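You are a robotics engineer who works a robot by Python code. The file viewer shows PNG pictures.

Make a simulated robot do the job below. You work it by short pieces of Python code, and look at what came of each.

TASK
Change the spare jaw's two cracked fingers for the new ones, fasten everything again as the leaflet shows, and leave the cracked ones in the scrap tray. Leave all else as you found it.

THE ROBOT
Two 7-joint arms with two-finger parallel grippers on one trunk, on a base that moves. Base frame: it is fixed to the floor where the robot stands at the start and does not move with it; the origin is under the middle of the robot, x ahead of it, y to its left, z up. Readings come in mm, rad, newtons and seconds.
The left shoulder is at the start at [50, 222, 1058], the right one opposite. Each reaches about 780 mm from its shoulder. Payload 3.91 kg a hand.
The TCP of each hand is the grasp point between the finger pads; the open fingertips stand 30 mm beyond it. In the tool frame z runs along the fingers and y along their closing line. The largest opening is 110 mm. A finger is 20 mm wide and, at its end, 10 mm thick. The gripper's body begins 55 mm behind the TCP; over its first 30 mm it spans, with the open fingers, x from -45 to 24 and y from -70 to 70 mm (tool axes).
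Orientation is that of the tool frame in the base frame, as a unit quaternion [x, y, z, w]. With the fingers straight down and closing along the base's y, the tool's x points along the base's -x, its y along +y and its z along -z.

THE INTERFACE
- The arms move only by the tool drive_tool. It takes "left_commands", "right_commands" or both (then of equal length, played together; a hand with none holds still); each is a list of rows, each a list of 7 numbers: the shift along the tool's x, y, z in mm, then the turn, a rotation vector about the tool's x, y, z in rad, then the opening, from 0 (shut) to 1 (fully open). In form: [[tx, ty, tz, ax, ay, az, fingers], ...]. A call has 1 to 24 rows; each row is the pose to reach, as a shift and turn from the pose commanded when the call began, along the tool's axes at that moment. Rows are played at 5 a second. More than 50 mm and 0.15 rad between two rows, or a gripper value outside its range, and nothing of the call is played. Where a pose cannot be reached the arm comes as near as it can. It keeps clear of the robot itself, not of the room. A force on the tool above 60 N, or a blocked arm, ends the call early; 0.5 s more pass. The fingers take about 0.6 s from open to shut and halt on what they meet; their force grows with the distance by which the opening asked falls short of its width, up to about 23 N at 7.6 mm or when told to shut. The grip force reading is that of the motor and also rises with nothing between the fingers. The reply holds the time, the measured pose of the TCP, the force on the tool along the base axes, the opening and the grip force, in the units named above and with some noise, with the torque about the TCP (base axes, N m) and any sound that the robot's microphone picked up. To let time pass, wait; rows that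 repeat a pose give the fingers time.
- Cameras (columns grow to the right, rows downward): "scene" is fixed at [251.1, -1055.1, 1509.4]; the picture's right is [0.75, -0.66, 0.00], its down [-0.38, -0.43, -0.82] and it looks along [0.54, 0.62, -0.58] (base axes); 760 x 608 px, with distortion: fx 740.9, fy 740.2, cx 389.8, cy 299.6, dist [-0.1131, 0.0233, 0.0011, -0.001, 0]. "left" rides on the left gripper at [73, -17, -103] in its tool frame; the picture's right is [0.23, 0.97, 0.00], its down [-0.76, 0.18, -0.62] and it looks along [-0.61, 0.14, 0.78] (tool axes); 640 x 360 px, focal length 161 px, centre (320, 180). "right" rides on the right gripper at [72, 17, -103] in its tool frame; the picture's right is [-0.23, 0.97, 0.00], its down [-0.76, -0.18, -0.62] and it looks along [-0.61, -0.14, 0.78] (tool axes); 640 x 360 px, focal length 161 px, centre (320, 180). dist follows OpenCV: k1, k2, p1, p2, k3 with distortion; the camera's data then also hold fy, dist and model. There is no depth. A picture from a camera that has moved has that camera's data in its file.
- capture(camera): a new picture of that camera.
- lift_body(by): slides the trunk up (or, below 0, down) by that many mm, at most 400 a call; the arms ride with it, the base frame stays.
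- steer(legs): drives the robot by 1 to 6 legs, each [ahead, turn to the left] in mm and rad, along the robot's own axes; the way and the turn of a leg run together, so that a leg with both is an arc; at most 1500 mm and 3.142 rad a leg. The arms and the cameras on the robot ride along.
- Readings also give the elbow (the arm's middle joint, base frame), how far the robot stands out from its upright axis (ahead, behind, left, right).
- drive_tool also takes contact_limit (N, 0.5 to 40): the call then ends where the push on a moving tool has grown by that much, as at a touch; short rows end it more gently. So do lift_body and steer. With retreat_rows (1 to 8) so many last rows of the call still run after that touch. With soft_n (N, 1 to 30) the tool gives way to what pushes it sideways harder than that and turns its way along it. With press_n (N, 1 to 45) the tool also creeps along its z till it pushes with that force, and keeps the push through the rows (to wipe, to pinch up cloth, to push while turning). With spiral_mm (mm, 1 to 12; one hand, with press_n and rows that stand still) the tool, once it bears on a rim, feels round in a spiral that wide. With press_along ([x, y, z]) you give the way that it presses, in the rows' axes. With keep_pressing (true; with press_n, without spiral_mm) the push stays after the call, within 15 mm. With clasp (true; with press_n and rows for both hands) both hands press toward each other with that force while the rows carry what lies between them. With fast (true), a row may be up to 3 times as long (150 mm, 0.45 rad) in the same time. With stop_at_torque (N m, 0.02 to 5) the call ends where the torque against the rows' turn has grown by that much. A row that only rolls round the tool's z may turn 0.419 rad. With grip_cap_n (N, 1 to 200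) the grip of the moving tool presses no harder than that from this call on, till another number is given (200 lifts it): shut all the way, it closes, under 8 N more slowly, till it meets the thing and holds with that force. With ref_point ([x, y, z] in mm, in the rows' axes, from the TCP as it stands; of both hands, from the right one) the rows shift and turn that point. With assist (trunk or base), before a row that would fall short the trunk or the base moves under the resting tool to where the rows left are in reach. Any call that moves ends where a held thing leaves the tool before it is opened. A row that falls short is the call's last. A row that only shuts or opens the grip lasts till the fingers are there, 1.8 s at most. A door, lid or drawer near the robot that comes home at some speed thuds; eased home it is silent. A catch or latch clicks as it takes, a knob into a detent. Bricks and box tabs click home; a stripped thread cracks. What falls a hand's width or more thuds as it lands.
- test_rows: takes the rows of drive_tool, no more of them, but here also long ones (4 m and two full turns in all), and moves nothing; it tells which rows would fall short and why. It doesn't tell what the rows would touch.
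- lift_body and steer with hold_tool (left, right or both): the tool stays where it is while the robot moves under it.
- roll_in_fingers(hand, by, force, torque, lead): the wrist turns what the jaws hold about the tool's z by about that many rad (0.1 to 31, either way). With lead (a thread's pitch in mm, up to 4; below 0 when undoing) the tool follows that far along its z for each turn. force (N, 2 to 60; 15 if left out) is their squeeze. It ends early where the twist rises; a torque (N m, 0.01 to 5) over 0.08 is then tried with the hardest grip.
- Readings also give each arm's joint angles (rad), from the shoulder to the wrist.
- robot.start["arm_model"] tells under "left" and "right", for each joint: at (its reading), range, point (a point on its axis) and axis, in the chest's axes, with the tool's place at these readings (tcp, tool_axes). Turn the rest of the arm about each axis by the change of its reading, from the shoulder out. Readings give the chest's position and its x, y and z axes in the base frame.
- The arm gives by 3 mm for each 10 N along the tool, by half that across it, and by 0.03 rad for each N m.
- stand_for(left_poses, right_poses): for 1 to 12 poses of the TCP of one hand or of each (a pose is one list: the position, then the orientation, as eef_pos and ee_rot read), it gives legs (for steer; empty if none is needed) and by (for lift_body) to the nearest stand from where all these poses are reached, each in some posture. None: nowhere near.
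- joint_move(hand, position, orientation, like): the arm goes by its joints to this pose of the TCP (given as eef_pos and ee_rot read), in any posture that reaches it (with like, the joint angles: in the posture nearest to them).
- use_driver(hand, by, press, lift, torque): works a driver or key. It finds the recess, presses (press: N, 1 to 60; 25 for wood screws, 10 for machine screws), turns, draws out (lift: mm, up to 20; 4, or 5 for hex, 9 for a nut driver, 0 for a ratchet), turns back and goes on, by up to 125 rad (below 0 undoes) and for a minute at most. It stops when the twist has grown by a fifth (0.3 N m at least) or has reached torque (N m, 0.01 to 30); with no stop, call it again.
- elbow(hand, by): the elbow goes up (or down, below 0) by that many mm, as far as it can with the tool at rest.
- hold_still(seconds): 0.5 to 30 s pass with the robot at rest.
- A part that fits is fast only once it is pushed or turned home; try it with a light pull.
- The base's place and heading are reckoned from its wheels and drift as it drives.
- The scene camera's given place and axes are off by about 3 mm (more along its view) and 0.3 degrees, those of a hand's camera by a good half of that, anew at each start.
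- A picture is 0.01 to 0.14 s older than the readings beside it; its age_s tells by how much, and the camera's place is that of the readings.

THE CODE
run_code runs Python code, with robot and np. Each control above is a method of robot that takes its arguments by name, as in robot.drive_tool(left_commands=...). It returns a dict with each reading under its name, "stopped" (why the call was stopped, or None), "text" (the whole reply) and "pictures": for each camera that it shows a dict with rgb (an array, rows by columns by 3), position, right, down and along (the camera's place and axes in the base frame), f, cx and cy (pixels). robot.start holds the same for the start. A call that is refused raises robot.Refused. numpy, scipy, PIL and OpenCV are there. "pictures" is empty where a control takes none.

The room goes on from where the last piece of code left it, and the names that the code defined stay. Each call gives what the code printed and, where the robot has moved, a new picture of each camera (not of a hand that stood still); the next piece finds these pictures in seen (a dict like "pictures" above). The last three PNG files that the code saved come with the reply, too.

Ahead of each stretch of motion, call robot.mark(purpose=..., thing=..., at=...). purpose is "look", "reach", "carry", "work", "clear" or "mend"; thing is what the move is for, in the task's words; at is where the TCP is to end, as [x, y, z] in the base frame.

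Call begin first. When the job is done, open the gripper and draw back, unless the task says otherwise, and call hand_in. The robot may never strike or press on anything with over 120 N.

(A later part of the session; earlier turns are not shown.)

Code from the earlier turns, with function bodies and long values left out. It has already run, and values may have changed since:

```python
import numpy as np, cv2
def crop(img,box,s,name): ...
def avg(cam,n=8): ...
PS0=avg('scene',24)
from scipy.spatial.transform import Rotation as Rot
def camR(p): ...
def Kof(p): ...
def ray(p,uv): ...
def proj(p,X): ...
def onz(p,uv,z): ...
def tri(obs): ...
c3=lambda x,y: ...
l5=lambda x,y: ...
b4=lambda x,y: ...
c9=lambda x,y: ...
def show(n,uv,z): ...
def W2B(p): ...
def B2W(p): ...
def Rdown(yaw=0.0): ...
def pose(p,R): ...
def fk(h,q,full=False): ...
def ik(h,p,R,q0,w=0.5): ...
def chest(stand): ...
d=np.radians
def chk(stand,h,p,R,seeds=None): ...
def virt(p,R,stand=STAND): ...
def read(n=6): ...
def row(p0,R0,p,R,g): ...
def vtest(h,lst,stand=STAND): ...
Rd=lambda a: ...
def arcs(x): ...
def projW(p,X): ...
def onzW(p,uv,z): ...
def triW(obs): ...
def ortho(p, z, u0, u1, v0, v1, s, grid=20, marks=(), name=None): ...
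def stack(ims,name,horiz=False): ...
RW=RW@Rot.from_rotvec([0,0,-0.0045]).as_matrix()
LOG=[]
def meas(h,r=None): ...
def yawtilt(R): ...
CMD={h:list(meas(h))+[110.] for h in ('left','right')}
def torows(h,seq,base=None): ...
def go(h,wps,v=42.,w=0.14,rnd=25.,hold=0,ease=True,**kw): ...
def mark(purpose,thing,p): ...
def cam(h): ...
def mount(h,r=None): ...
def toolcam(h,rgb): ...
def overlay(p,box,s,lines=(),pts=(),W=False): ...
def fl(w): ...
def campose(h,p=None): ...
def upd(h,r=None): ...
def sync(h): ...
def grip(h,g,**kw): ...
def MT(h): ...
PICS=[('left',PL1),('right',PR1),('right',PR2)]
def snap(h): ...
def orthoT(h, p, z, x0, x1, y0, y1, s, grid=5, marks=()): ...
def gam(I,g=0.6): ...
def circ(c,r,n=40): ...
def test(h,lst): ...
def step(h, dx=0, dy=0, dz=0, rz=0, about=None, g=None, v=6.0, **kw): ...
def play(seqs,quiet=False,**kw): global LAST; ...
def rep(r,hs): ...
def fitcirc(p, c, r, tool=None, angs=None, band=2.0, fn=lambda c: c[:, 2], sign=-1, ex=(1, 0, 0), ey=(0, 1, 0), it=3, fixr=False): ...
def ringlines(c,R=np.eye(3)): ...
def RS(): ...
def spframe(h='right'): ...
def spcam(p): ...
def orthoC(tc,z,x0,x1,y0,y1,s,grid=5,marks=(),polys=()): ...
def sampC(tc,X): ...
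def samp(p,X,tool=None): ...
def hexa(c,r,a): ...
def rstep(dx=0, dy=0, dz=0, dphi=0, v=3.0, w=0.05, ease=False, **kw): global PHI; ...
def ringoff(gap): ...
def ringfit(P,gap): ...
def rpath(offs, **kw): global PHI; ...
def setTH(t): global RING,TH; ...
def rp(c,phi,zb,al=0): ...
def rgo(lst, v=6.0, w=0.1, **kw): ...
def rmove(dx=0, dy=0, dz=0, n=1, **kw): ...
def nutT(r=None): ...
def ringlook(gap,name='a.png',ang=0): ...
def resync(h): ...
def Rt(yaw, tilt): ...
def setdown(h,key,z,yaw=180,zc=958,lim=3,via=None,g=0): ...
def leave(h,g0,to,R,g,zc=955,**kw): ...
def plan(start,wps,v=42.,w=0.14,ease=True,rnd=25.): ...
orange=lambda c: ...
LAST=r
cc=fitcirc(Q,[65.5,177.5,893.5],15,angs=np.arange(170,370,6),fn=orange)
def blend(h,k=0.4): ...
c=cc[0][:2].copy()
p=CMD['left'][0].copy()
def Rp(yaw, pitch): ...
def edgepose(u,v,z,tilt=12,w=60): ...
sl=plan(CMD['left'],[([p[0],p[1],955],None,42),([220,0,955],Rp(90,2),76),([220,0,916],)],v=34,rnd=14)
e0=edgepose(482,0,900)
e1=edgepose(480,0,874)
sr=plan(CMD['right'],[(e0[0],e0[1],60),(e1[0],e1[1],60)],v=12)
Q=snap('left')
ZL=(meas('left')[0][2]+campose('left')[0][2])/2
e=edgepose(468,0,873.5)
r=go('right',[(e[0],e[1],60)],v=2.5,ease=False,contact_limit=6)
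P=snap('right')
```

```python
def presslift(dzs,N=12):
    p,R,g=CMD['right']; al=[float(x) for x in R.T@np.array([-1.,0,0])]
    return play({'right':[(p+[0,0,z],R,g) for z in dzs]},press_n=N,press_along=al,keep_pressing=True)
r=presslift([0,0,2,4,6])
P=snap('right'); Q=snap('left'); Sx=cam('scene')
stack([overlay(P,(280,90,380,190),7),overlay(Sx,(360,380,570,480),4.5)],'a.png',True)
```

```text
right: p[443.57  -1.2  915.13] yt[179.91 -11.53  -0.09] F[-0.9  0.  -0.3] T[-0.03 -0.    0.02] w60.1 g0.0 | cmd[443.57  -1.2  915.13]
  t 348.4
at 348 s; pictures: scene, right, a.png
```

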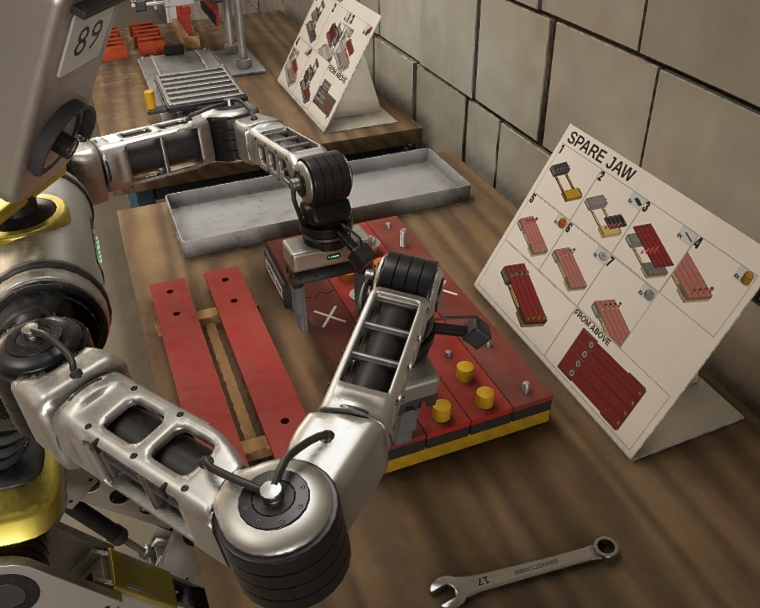

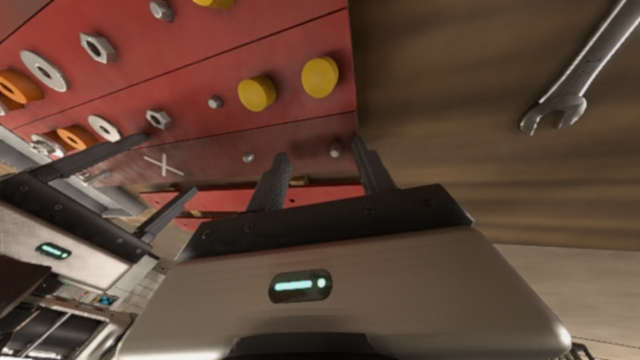

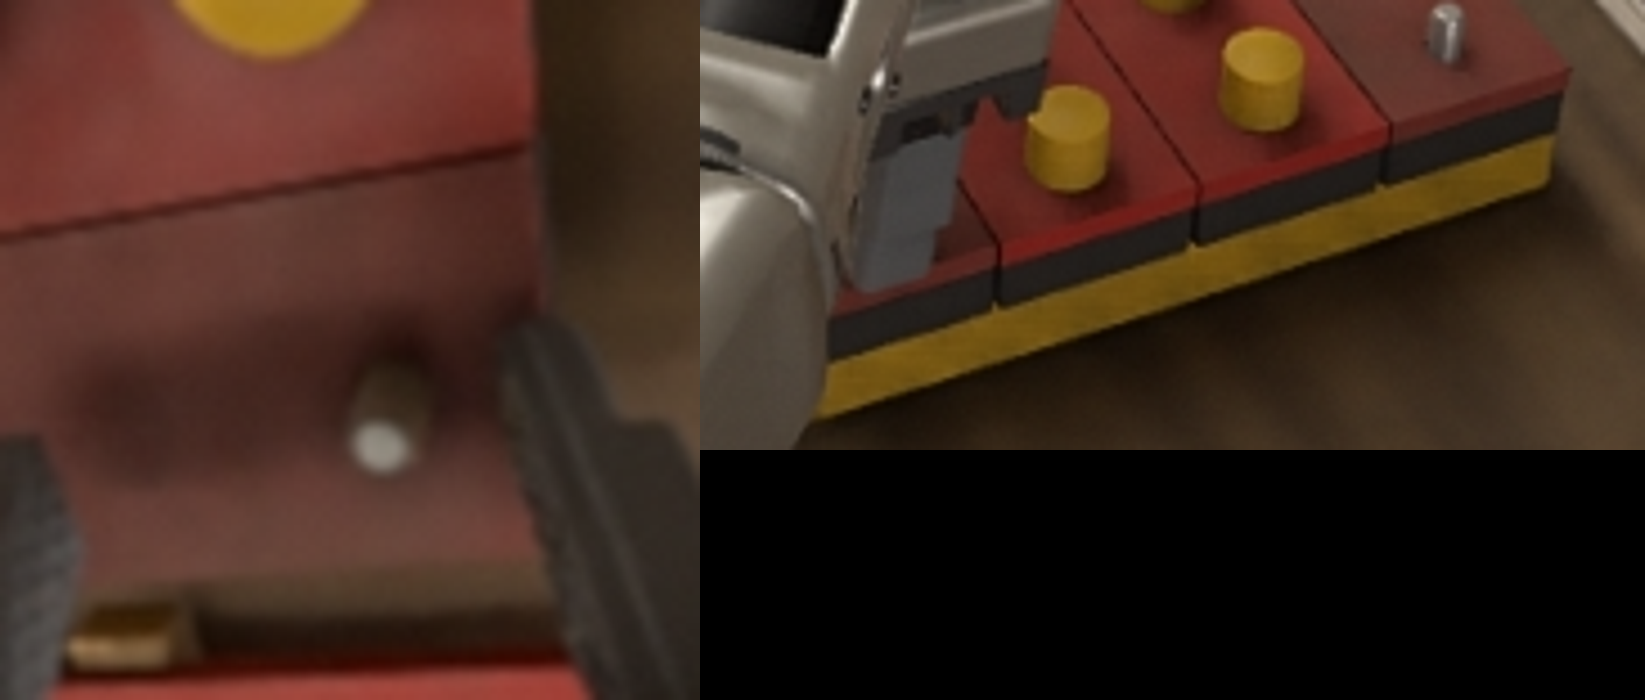

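```python
resync('right'); CMD['right'][2]=60
mark('mend','near cracked finger',edgepose(472,0,873)[0])
go('right',[(*edgepose(477,0,882),60),(*edgepose(476.5,0,872.5),60)],v=7,rnd=3)
def edge(h='right'):
    p,R=meas(h); pc,Rc=campose(h); return (p+pc)/2+Rc@np.array([0,LAST[h+'_width']/2,30])
print(edge())
r=go('right',[(*edgepose(468.5,0,872.5),60)],v=2.7,ease=False,hold=2); print(edge())
for k in range(2):
    r=go('right',[(CMD['right'][0]+[0,0,1.5],)],ease=False,hold=2); print(edge())
P=snap('right'); Sx=cam('scene')
stack([overlay(P,(280,90,380,190),7),overlay(Sx,(360,380,570,480),4.5)],'a.png',True)
```

```text
right: p[454.21   1.42 907.81] yt[179.91 -12.07   0.14] F[-0.2 -0.5 -0.4] T[-0.    0.04  0.  ] w60.1 g0.1 | cmd[453.39   0.   908.08]
  t 349.6  
[477.26   1.46 872.15]
right: p[448.86   0.79 907.99] yt[179.86 -11.54   0.22] F[6.6 0.8 0.9] T[ 0.03 -0.24  0.04] w61.3 g3.4 | cmd[445.39   0.   908.08]
  t 350.7  
[472.85   0.85 872.43]
right: p[448.7    0.67 908.37] yt[179.88 -11.52   0.15] F[ 7.9  1.7 -2.9] T[ 0.09 -0.22  0.04] w62.0 g3.6 | cmd[445.39   0.   909.58]
  t 351.4  
[473.04   0.7  872.75]
right: p[448.08   0.89 909.85] yt[179.84 -11.5    0.1 ] F[ 8.  1. -3.] T[ 0.01 -0.22  0.07] w62.0 g4.1 | cmd[445.39   0.   911.08]
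  t 352.1  
[472.43   0.87 874.24]
at 352 s; pictures: scene, right, a.png
```

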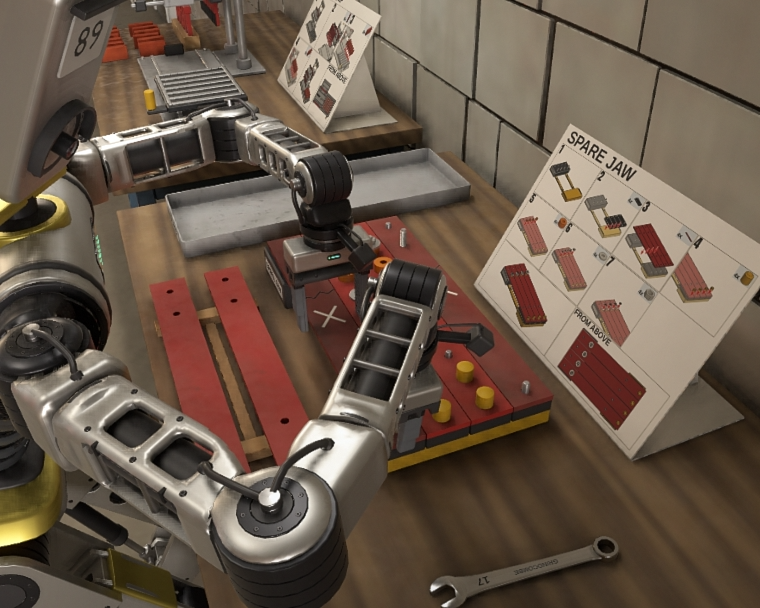

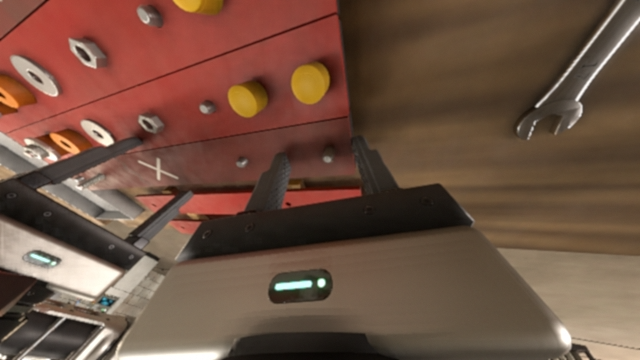

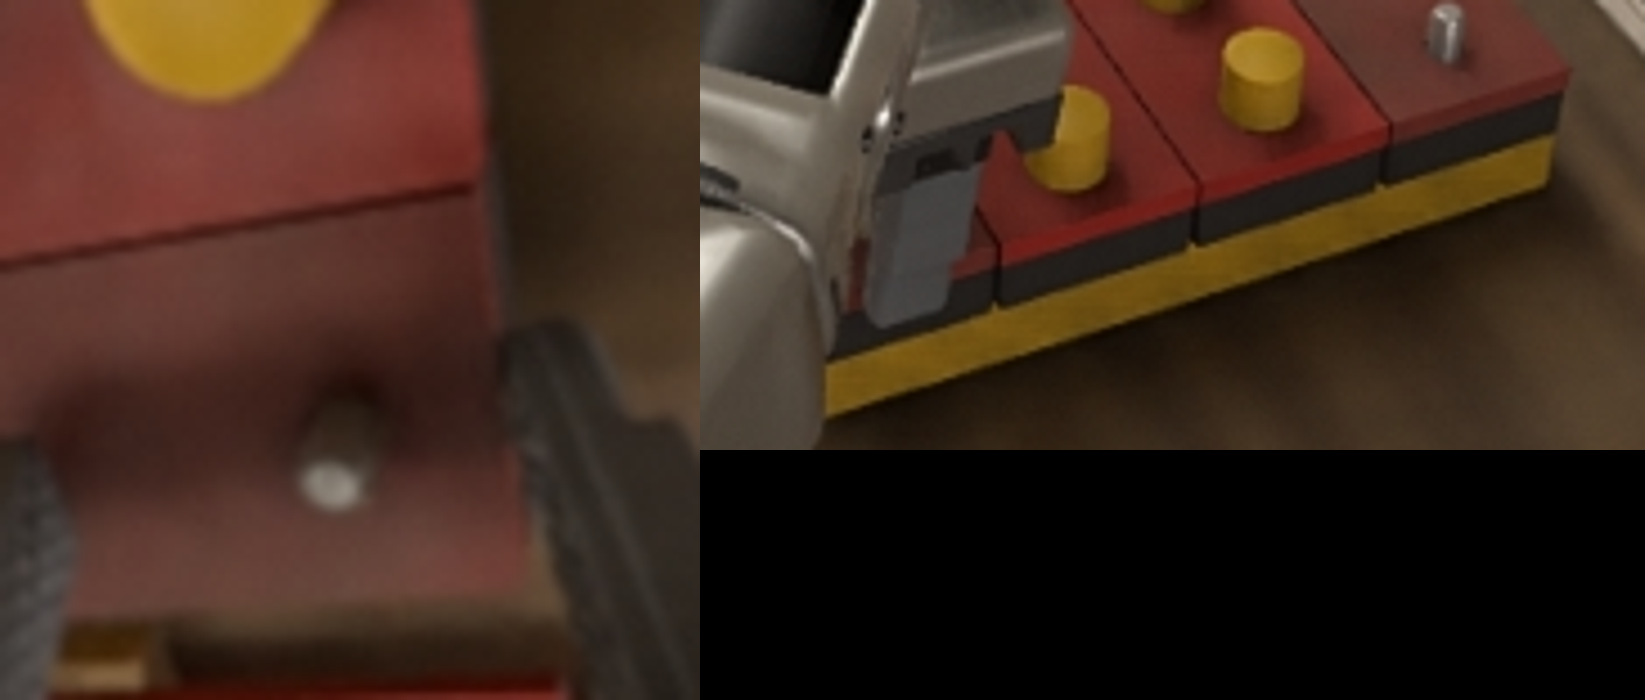

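```python
stack([overlay(PS0,(405,420,455,460),16),overlay(Sx,(405,420,455,460),16)],'a.png',True)
for r in LOG[-3:]: print(r.get('right_mean force'),r['right_width'])
Q2=cam('left')
stack([overlay(PICS[-3][1] if PICS[-3][0]=='left' else Q,(270,0,420,200),5),overlay(Q2,(270,0,420,200),5)],'b.png',True)
```

```text
[-0.7, -7.07, 0.81] 61.3
[-1.18, -6.76, -2.92] 62.0
[-1.74, -7.92, -2.94] 62.0
at 352 s; pictures: a.png, b.png
```

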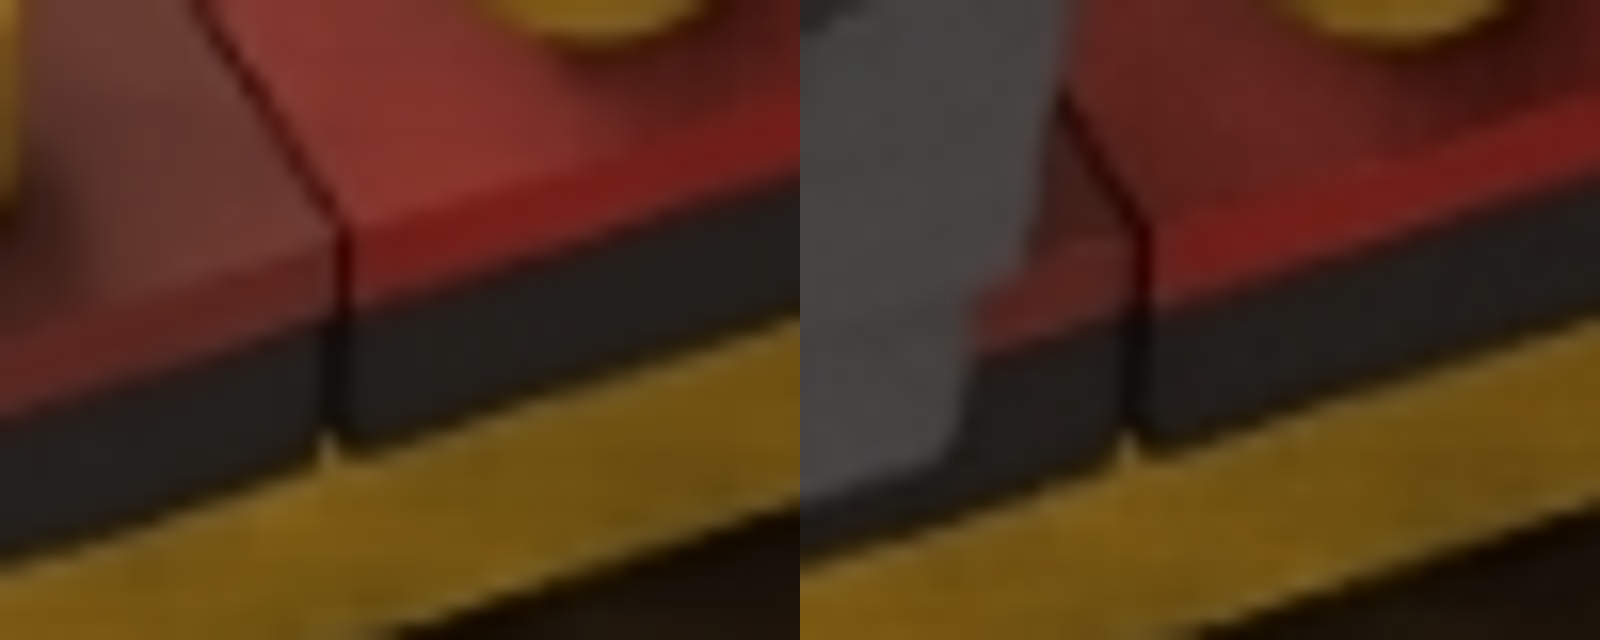

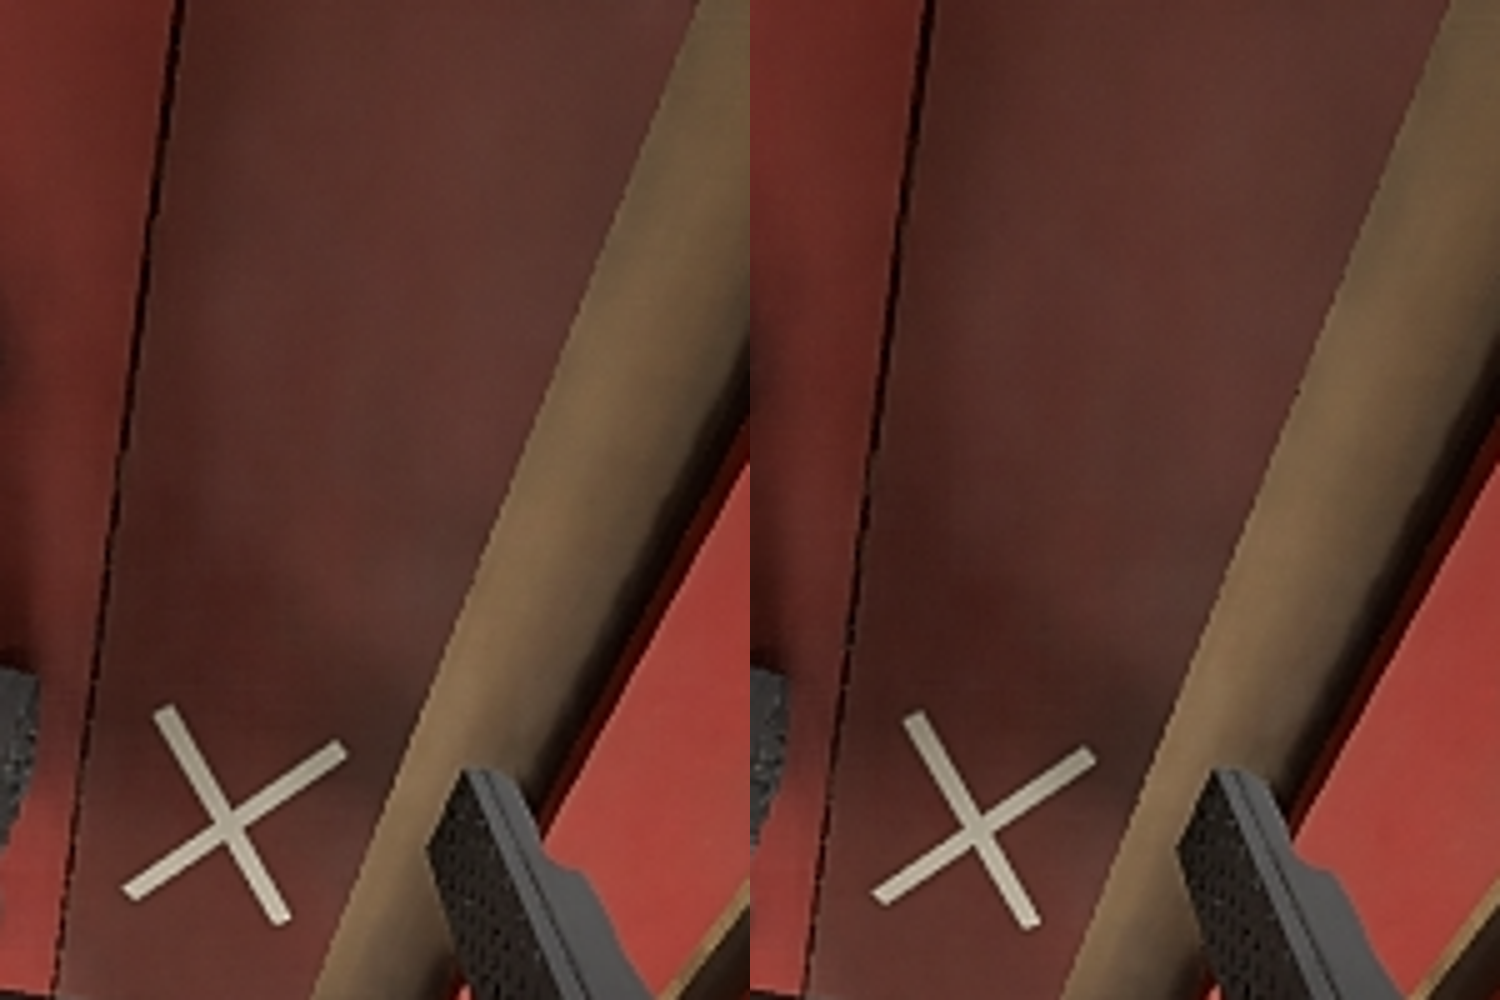

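```python
def mF(h): return (RW.T@np.array(LAST.get(h+'_mean force',LAST[h+'_force']))).round(1)
mark('work','near cracked finger',edgepose(472,0,891)[0])
r=go('right',[(CMD['right'][0]+[-6,0,-1.5],)],v=2.2,ease=False,hold=2); print(edge(),mF('right'))
for k in range(2):
    r=go('right',[(CMD['right'][0]+[0,0,2.0],)],ease=False,hold=2); print(edge(),mF('right'))
Sx=cam('scene')
stack([overlay(PS0,(405,420,455,460),12),overlay(Sx,(405,420,455,460),12)],'a.png',True)
```

```text
right: p[447.51   0.84 909.54] yt[179.81 -10.59   0.13] F[16.7  0.8  1.4] T[ 0.01 -0.63  0.02] w63.5 g8.4 | cmd[439.39   0.   909.58]
  t 353.2  
[473.17   0.81 874.19] [16.   0.2  1.6]
right: p[447.4    0.7  909.59] yt[179.87 -10.82  -0.15] F[16.1 -1.6 -2.5] T[ 0.03 -0.52 -0.01] w63.8 g7.7 | cmd[439.39   0.   911.58]
  t 353.9  
[473.06   0.53 874.11] [16.3 -0.7 -2.1]
right: p[447.28   1.61 909.95] yt[179.79 -11.03  -0.2 ] F[16.8  0.1 -5.8] T[ 0.02 -0.44  0.01] w63.6 g8.8 | cmd[439.39   0.   913.58]
  t 354.6  
[472.71   1.36 874.39] [16.6 -0.1 -6.6]
at 355 s; pictures: scene, a.png
```

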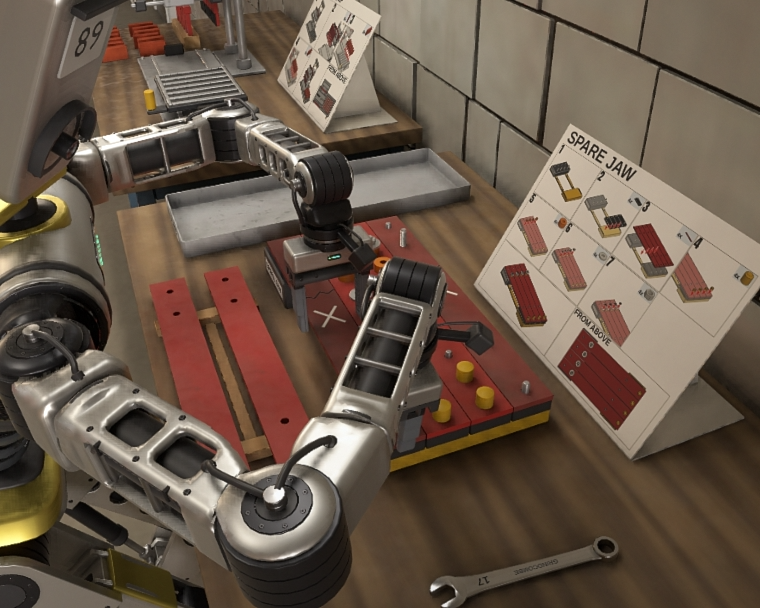

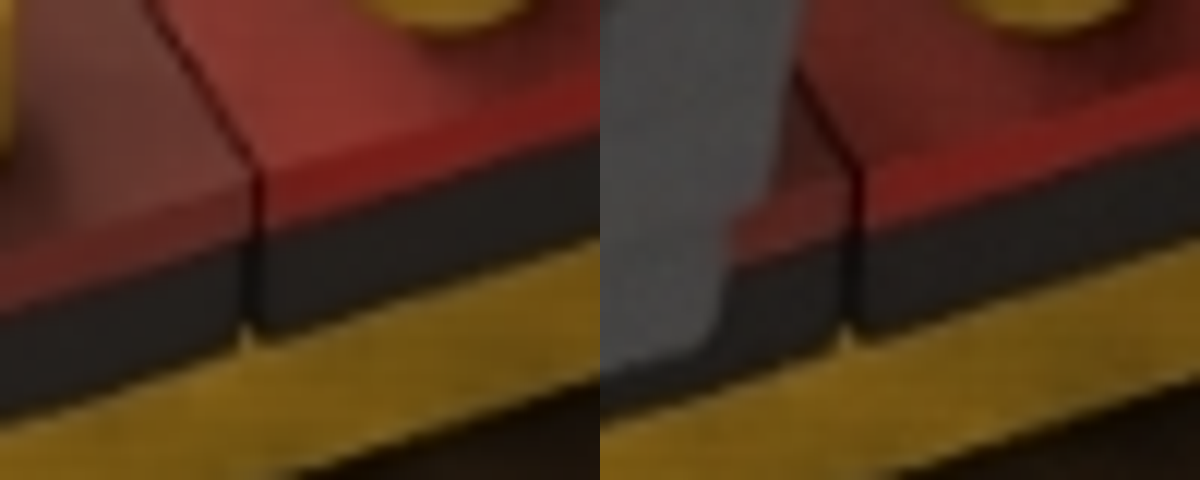

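```python
r=go('right',[(CMD['right'][0]+[0,0,2.0],)],ease=False,hold=2); print(edge(),mF('right'))
Sx=cam('scene')
stack([overlay(PS0,(405,420,455,460),12),overlay(Sx,(405,420,455,460),12)],'a.png',True)
```

```text
right: p[439.51   0.24 915.6 ] yt[180.17 -11.7   -0.01] F[1.3 0.2 2.1] T[-0.02 -0.1   0.03] w60.5 g0.3 | cmd[439.39   0.   915.58]
  t 355.3  
[463.     0.33 880.06] [ 7.6 -0.2 -0.5]
at 355 s; pictures: scene, right, a.png
```

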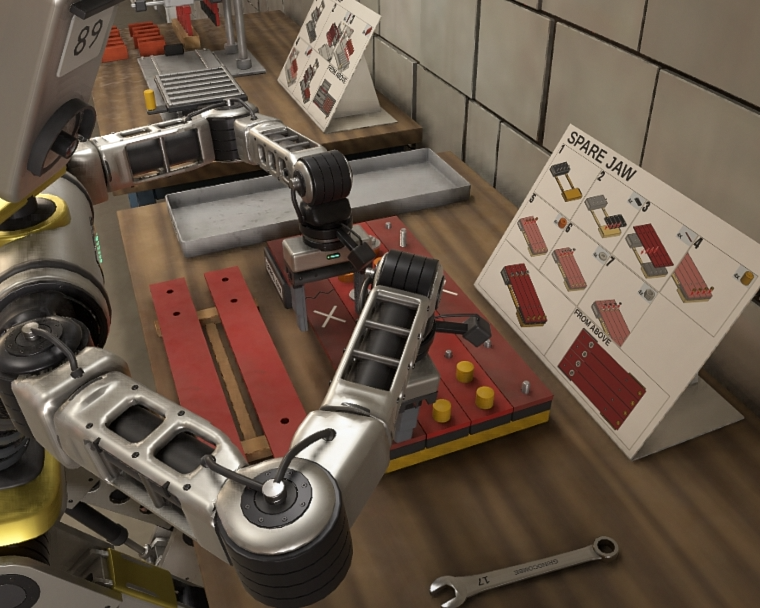

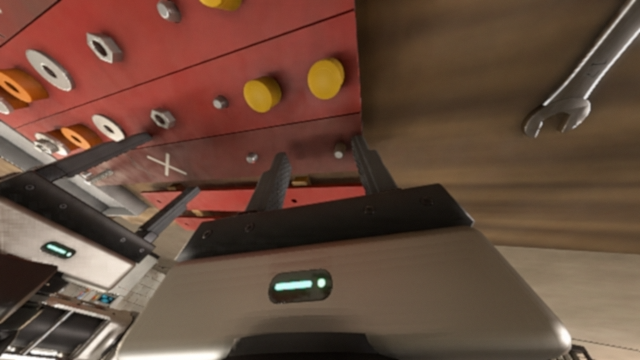

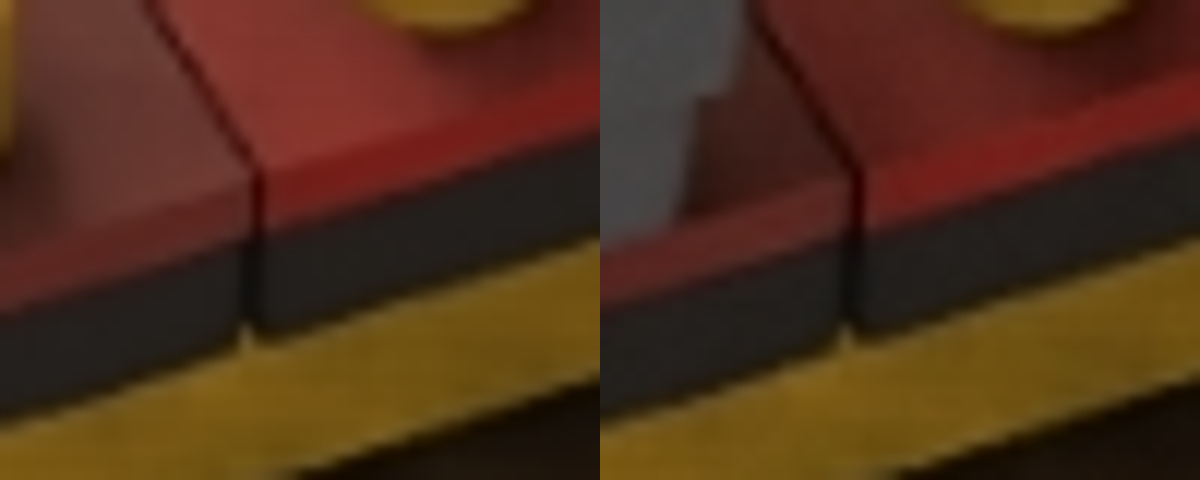

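```python
def edgeposeL(u,v,z,tilt=12,w=60):
    R=Rt(180,-tilt); return np.array([u,v,z])-R@np.array([0,-w/2,30]),R
def edgeL():
    p,R=meas('left'); pc,Rc=campose('left'); return (p+pc)/2+Rc@np.array([0,-LAST['left_width']/2,30])
p=CMD['left'][0].copy()
mark('mend','near cracked finger',edgeposeL(-41,0.5,874)[0])
sl=plan(CMD['left'],[([p[0],p[1],960],None,76),(*edgeposeL(-42,0.5,925),60),(*edgeposeL(-42,0.5,882),60)],v=36,rnd=16)
sr=plan(CMD['right'],[(*edgepose(464,0,884),60),(*edgepose(478,0,884),60),(*edgepose(477,0,872.3),60)],v=6,rnd=4)
play({'left':sl+[sl[-1]],'right':sr}); print(edgeL(),edge())
Q=snap('left')
stack([ortho(Q,877.5,-60,20,-40,90,7,5),overlay(Q,(260,60,360,190),7)],'a.png',True)
```

```text
left: p[-18.67  -1.25 917.24] yt[180.06  11.85  -0.24] F[ 0.  -0.1 -0.2] T[0.   0.02 0.  ] w59.8 g0.1 | cmd[-18.89   0.5  917.58]
right: p[454.22   1.07 907.83] yt[180.17 -12.16  -0.12] F[-0.8 -0.3  0. ] T[-0.    0.03 -0.01] w60.1 g0.1 | cmd[453.89   0.   907.88]
  t 358.7  
[-41.72  -1.43 881.71] [477.22   1.08 872.13]
at 359 s; pictures: scene, right, left, a.png
```

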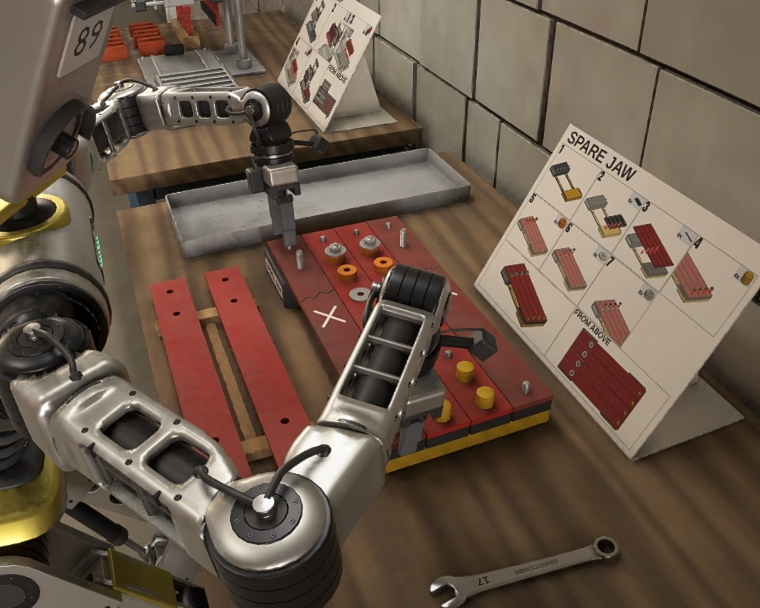

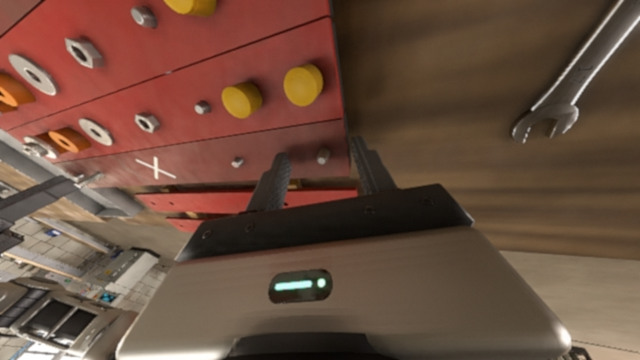

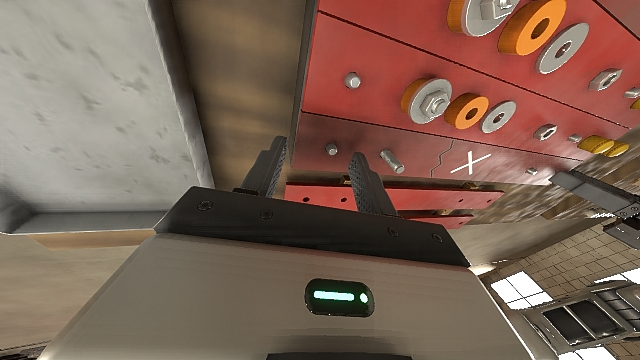

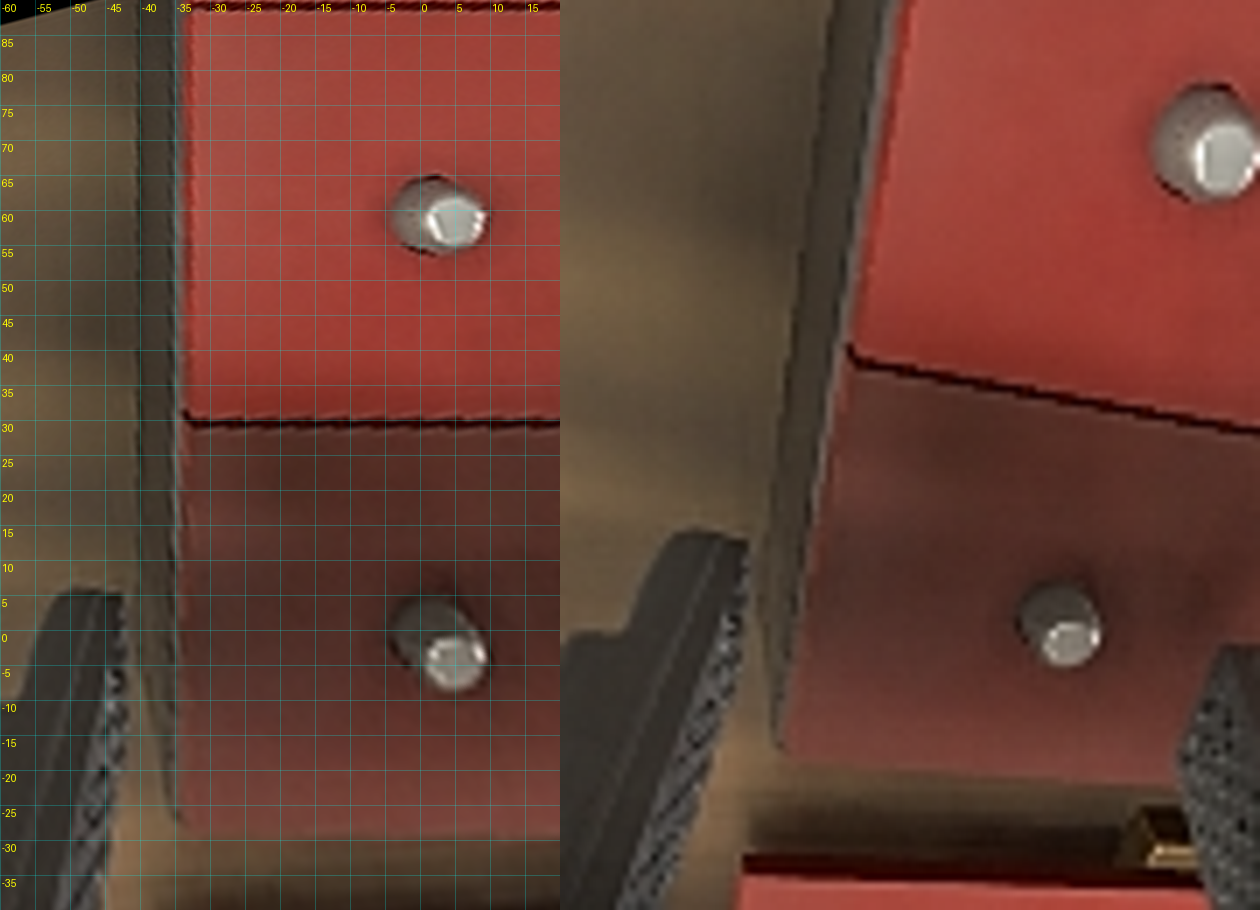

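```python
mark('work','near cracked finger',edgepose(472,0,891)[0])
go('left',[(*edgeposeL(-36.5,1.0,873.5),60)],v=4,ease=False,quiet=True); print(edgeL())
sl=plan(CMD['left'],[(*edgeposeL(-32.7+12.5,1.0,873.5),60)],v=3.3,ease=False)
sr=plan(CMD['right'],[(*edgepose(472.6-12.5,0,872.3),60)],v=3.4,ease=False)
play({'left':sl+[sl[-1]]*2,'right':sr+[sr[-1]]*2}); print(edgeL(),edge(),mF('left'),mF('right'))
```

```text
[-36.7   -1.41 873.35]
left: p[ -6.82   0.39 908.74] yt[180.44   9.66  -0.32] F[-23.4  -1.3  -1.5] T[ 0.    0.83 -0.2 ] w65.6 g11.8 | cmd[  2.91   1.   909.08]
right: p[446.31   1.34 906.59] yt[179.77 -10.08  -0.11] F[24.6  0.6 -1.9] T[-0.02 -0.76  0.06] w64.5 g11.7 | cmd[436.99   0.   907.88]
  t 361.1  
[-34.09  -0.07 873.64] [472.78   1.14 871.39] [-23.8  -1.1  -1.2] [23.1  1.5 -2.4]
at 361 s; pictures: scene, right, left
```

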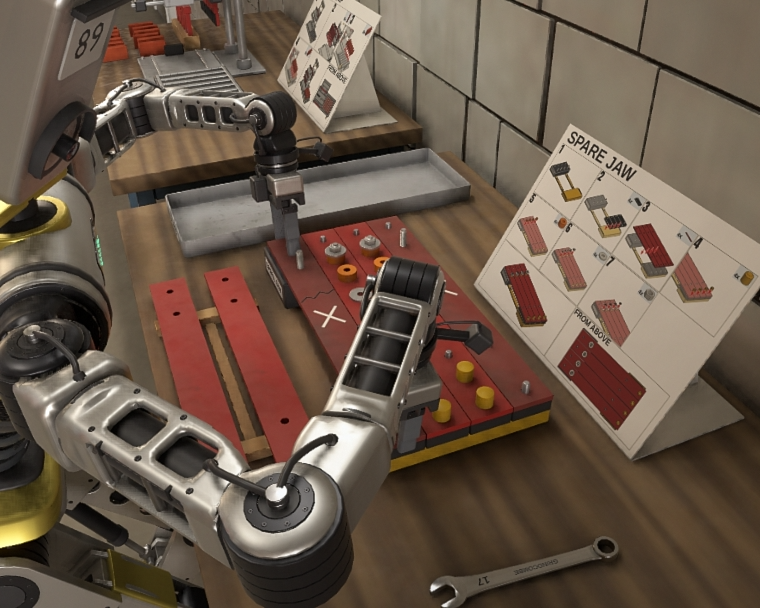

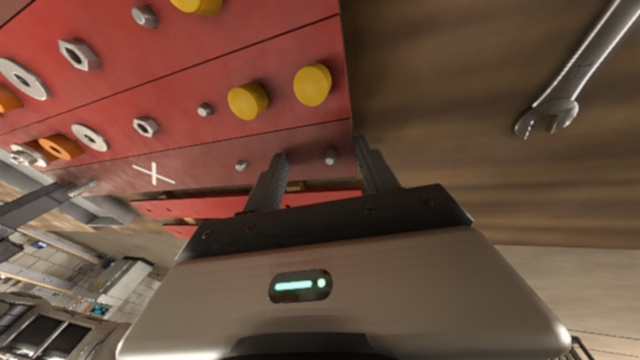

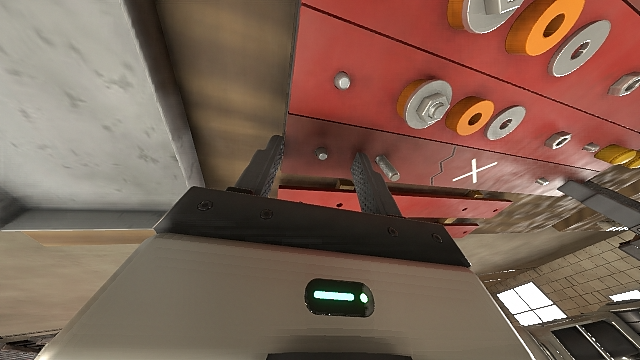

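```python
for dz in (2.0,1.5):
    r=go('right',[(CMD['right'][0]+[0,0,dz],)],ease=False,hold=2); print(edge(),mF('right'),mF('left'))
Sx=cam('scene')
stack([overlay(PS0,(405,420,455,460),12),overlay(Sx,(405,420,455,460),12)],'a.png',True)
```

```text
right: p[446.22   1.26 906.68] yt[179.78 -10.16  -0.13] F[23.2  0.6 -5.2] T[ 0.06 -0.68  0.04] w64.7 g11.6 | cmd[436.99   0.   909.88]
  t 361.8  
[472.73   1.05 871.42] [23.8  1.  -5.8] [-24.1  -1.4  -1.8]
right: p[446.76   0.99 906.87] yt[179.63 -10.18  -0.24] F[24.   1.3 -8.6] T[ 0.04 -0.64  0.08] w64.8 g13.2 | cmd[436.99   0.   911.38]
  t 362.5  
[473.31   0.63 871.59] [24.3  0.6 -9.3] [-24.3  -1.4  -1.9]
at 363 s; pictures: scene, a.png
```

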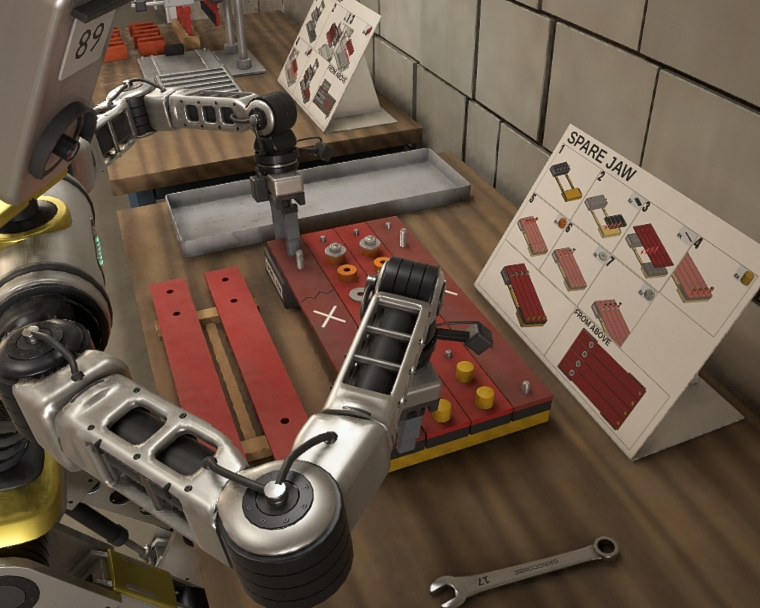

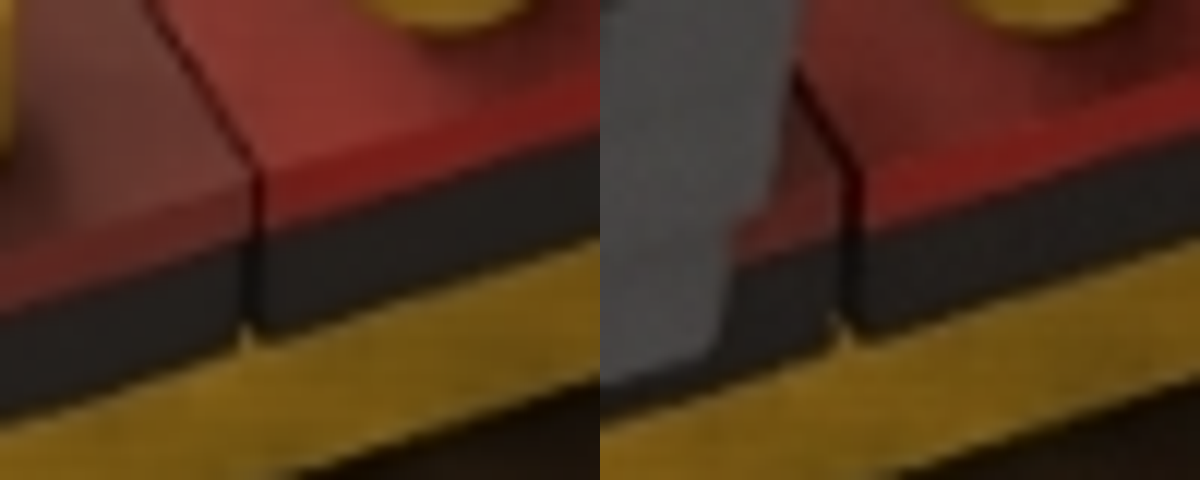

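```python
sl=plan(CMD['left'],[(CMD['left'][0]+[5.5,0,0],)],v=2.8,ease=False); sr=plan(CMD['right'],[(CMD['right'][0]+[-5.5,0,0],)],v=2.8,ease=False)
play({'left':sl+[sl[-1]]*2,'right':sr+[sr[-1]]*2},quiet=True); print(edge(),mF('right'),mF('left'))
for dz in (1.5,1.5):
    r=go('right',[(CMD['right'][0]+[0,0,dz],)],ease=False,hold=2,quiet=True); print(edge(),mF('right'),mF('left'))
    if mF('right')[2]<-13: break
Sx=cam('scene')
stack([overlay(PS0,(405,420,455,460),12),overlay(Sx,(405,420,455,460),12)],'a.png',True)
```

```text
[472.8    0.97 871.54] [36.   0.7 -9. ] [-35.7  -1.2  -1.9]
[473.08   0.24 872.75] [35.   0.5 -8.9] [-35.1  -0.7  -2.1]
[473.21   1.68 874.3 ] [34.1  0.2 -8.6] [-35.2  -0.5  -1.8]
at 366 s; pictures: scene, a.png
```

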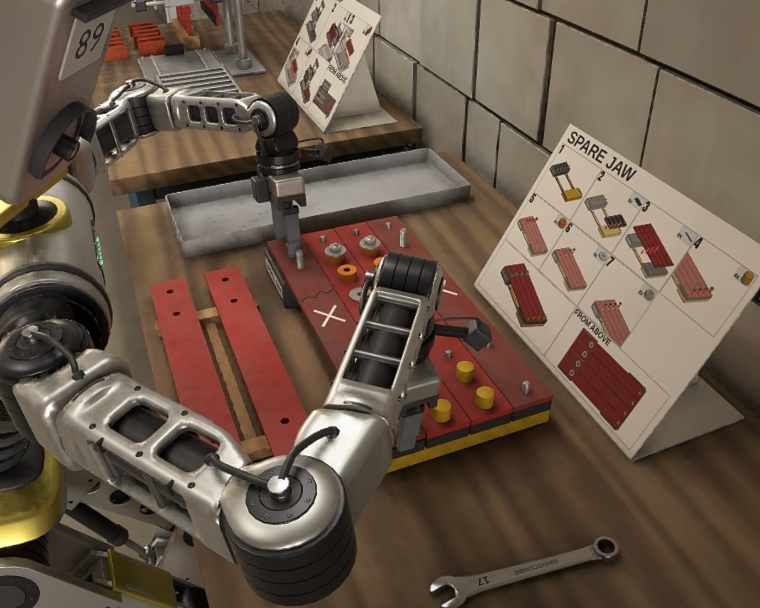

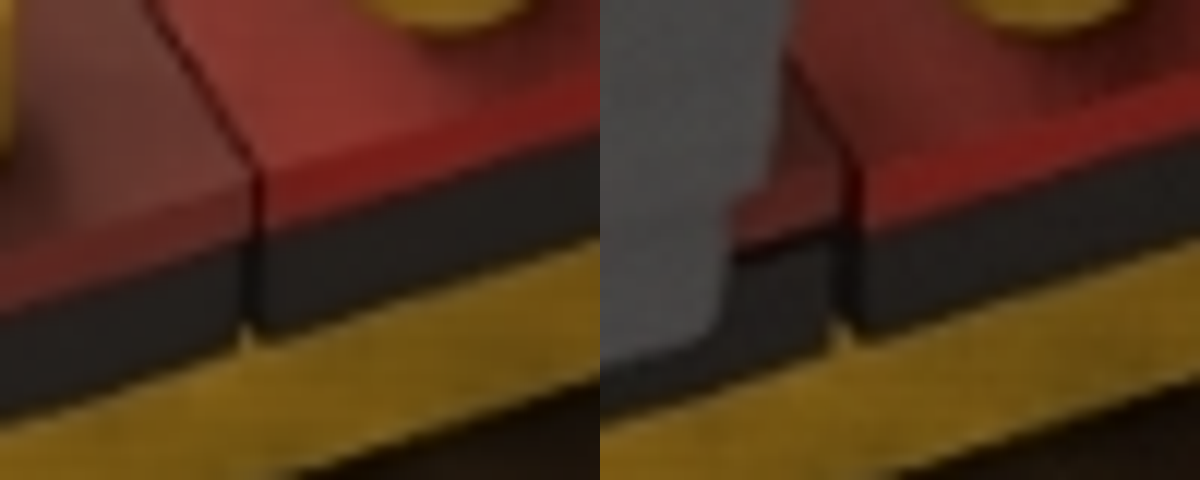

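```python
r=go('right',[(CMD['right'][0]+[0,0,15],)],v=2.6,ease=False,hold=2); print(edge(),mF('right'),mF('left'))
Sx=cam('scene'); P=snap('right')
stack([overlay(Sx,(385,390,475,470),8),overlay(P,(270,90,380,190),6.4)],'a.png',True)
if mF('right')[2]<-6 and mF('right')[0]>28:
    r=go('left',[(*edgeposeL(-40,1.0,874),60)],v=5,ease=False,hold=2); print(edge(),mF('right'),mF('left'))
    Sx=cam('scene'); P=snap('right')
    stack([overlay(Sx,(385,390,475,470),8),overlay(P,(270,90,380,190),6.4)],'b.png',True)
```

```text
right: p[443.97   2.24 924.49] yt[179.47  -9.17  -0.35] F[34.2  0.4 -7. ] T[ 0.03 -0.96  0.14] w67.3 g17.6 | cmd[431.49   0.   929.38]
  t 369.4  
[472.39   1.71 889.5 ] [34.9  0.4 -8.3] [-35.3  -0.6  -2.4]
left: p[-15.57  -0.88 910.29] yt[180.19  11.27  -0.43] F[ 0.2 -0.2 -0.8] T[-0.02 -0.03  0.01] w60.1 g0.0 | cmd[-16.89   1.   909.58]
  t 373.0  
[472.74   0.71 889.26] [31.2 -0.3 -7.8] [ 0.   0.2 -0.1]
at 373 s; pictures: scene, right, left, a.png, b.png
```

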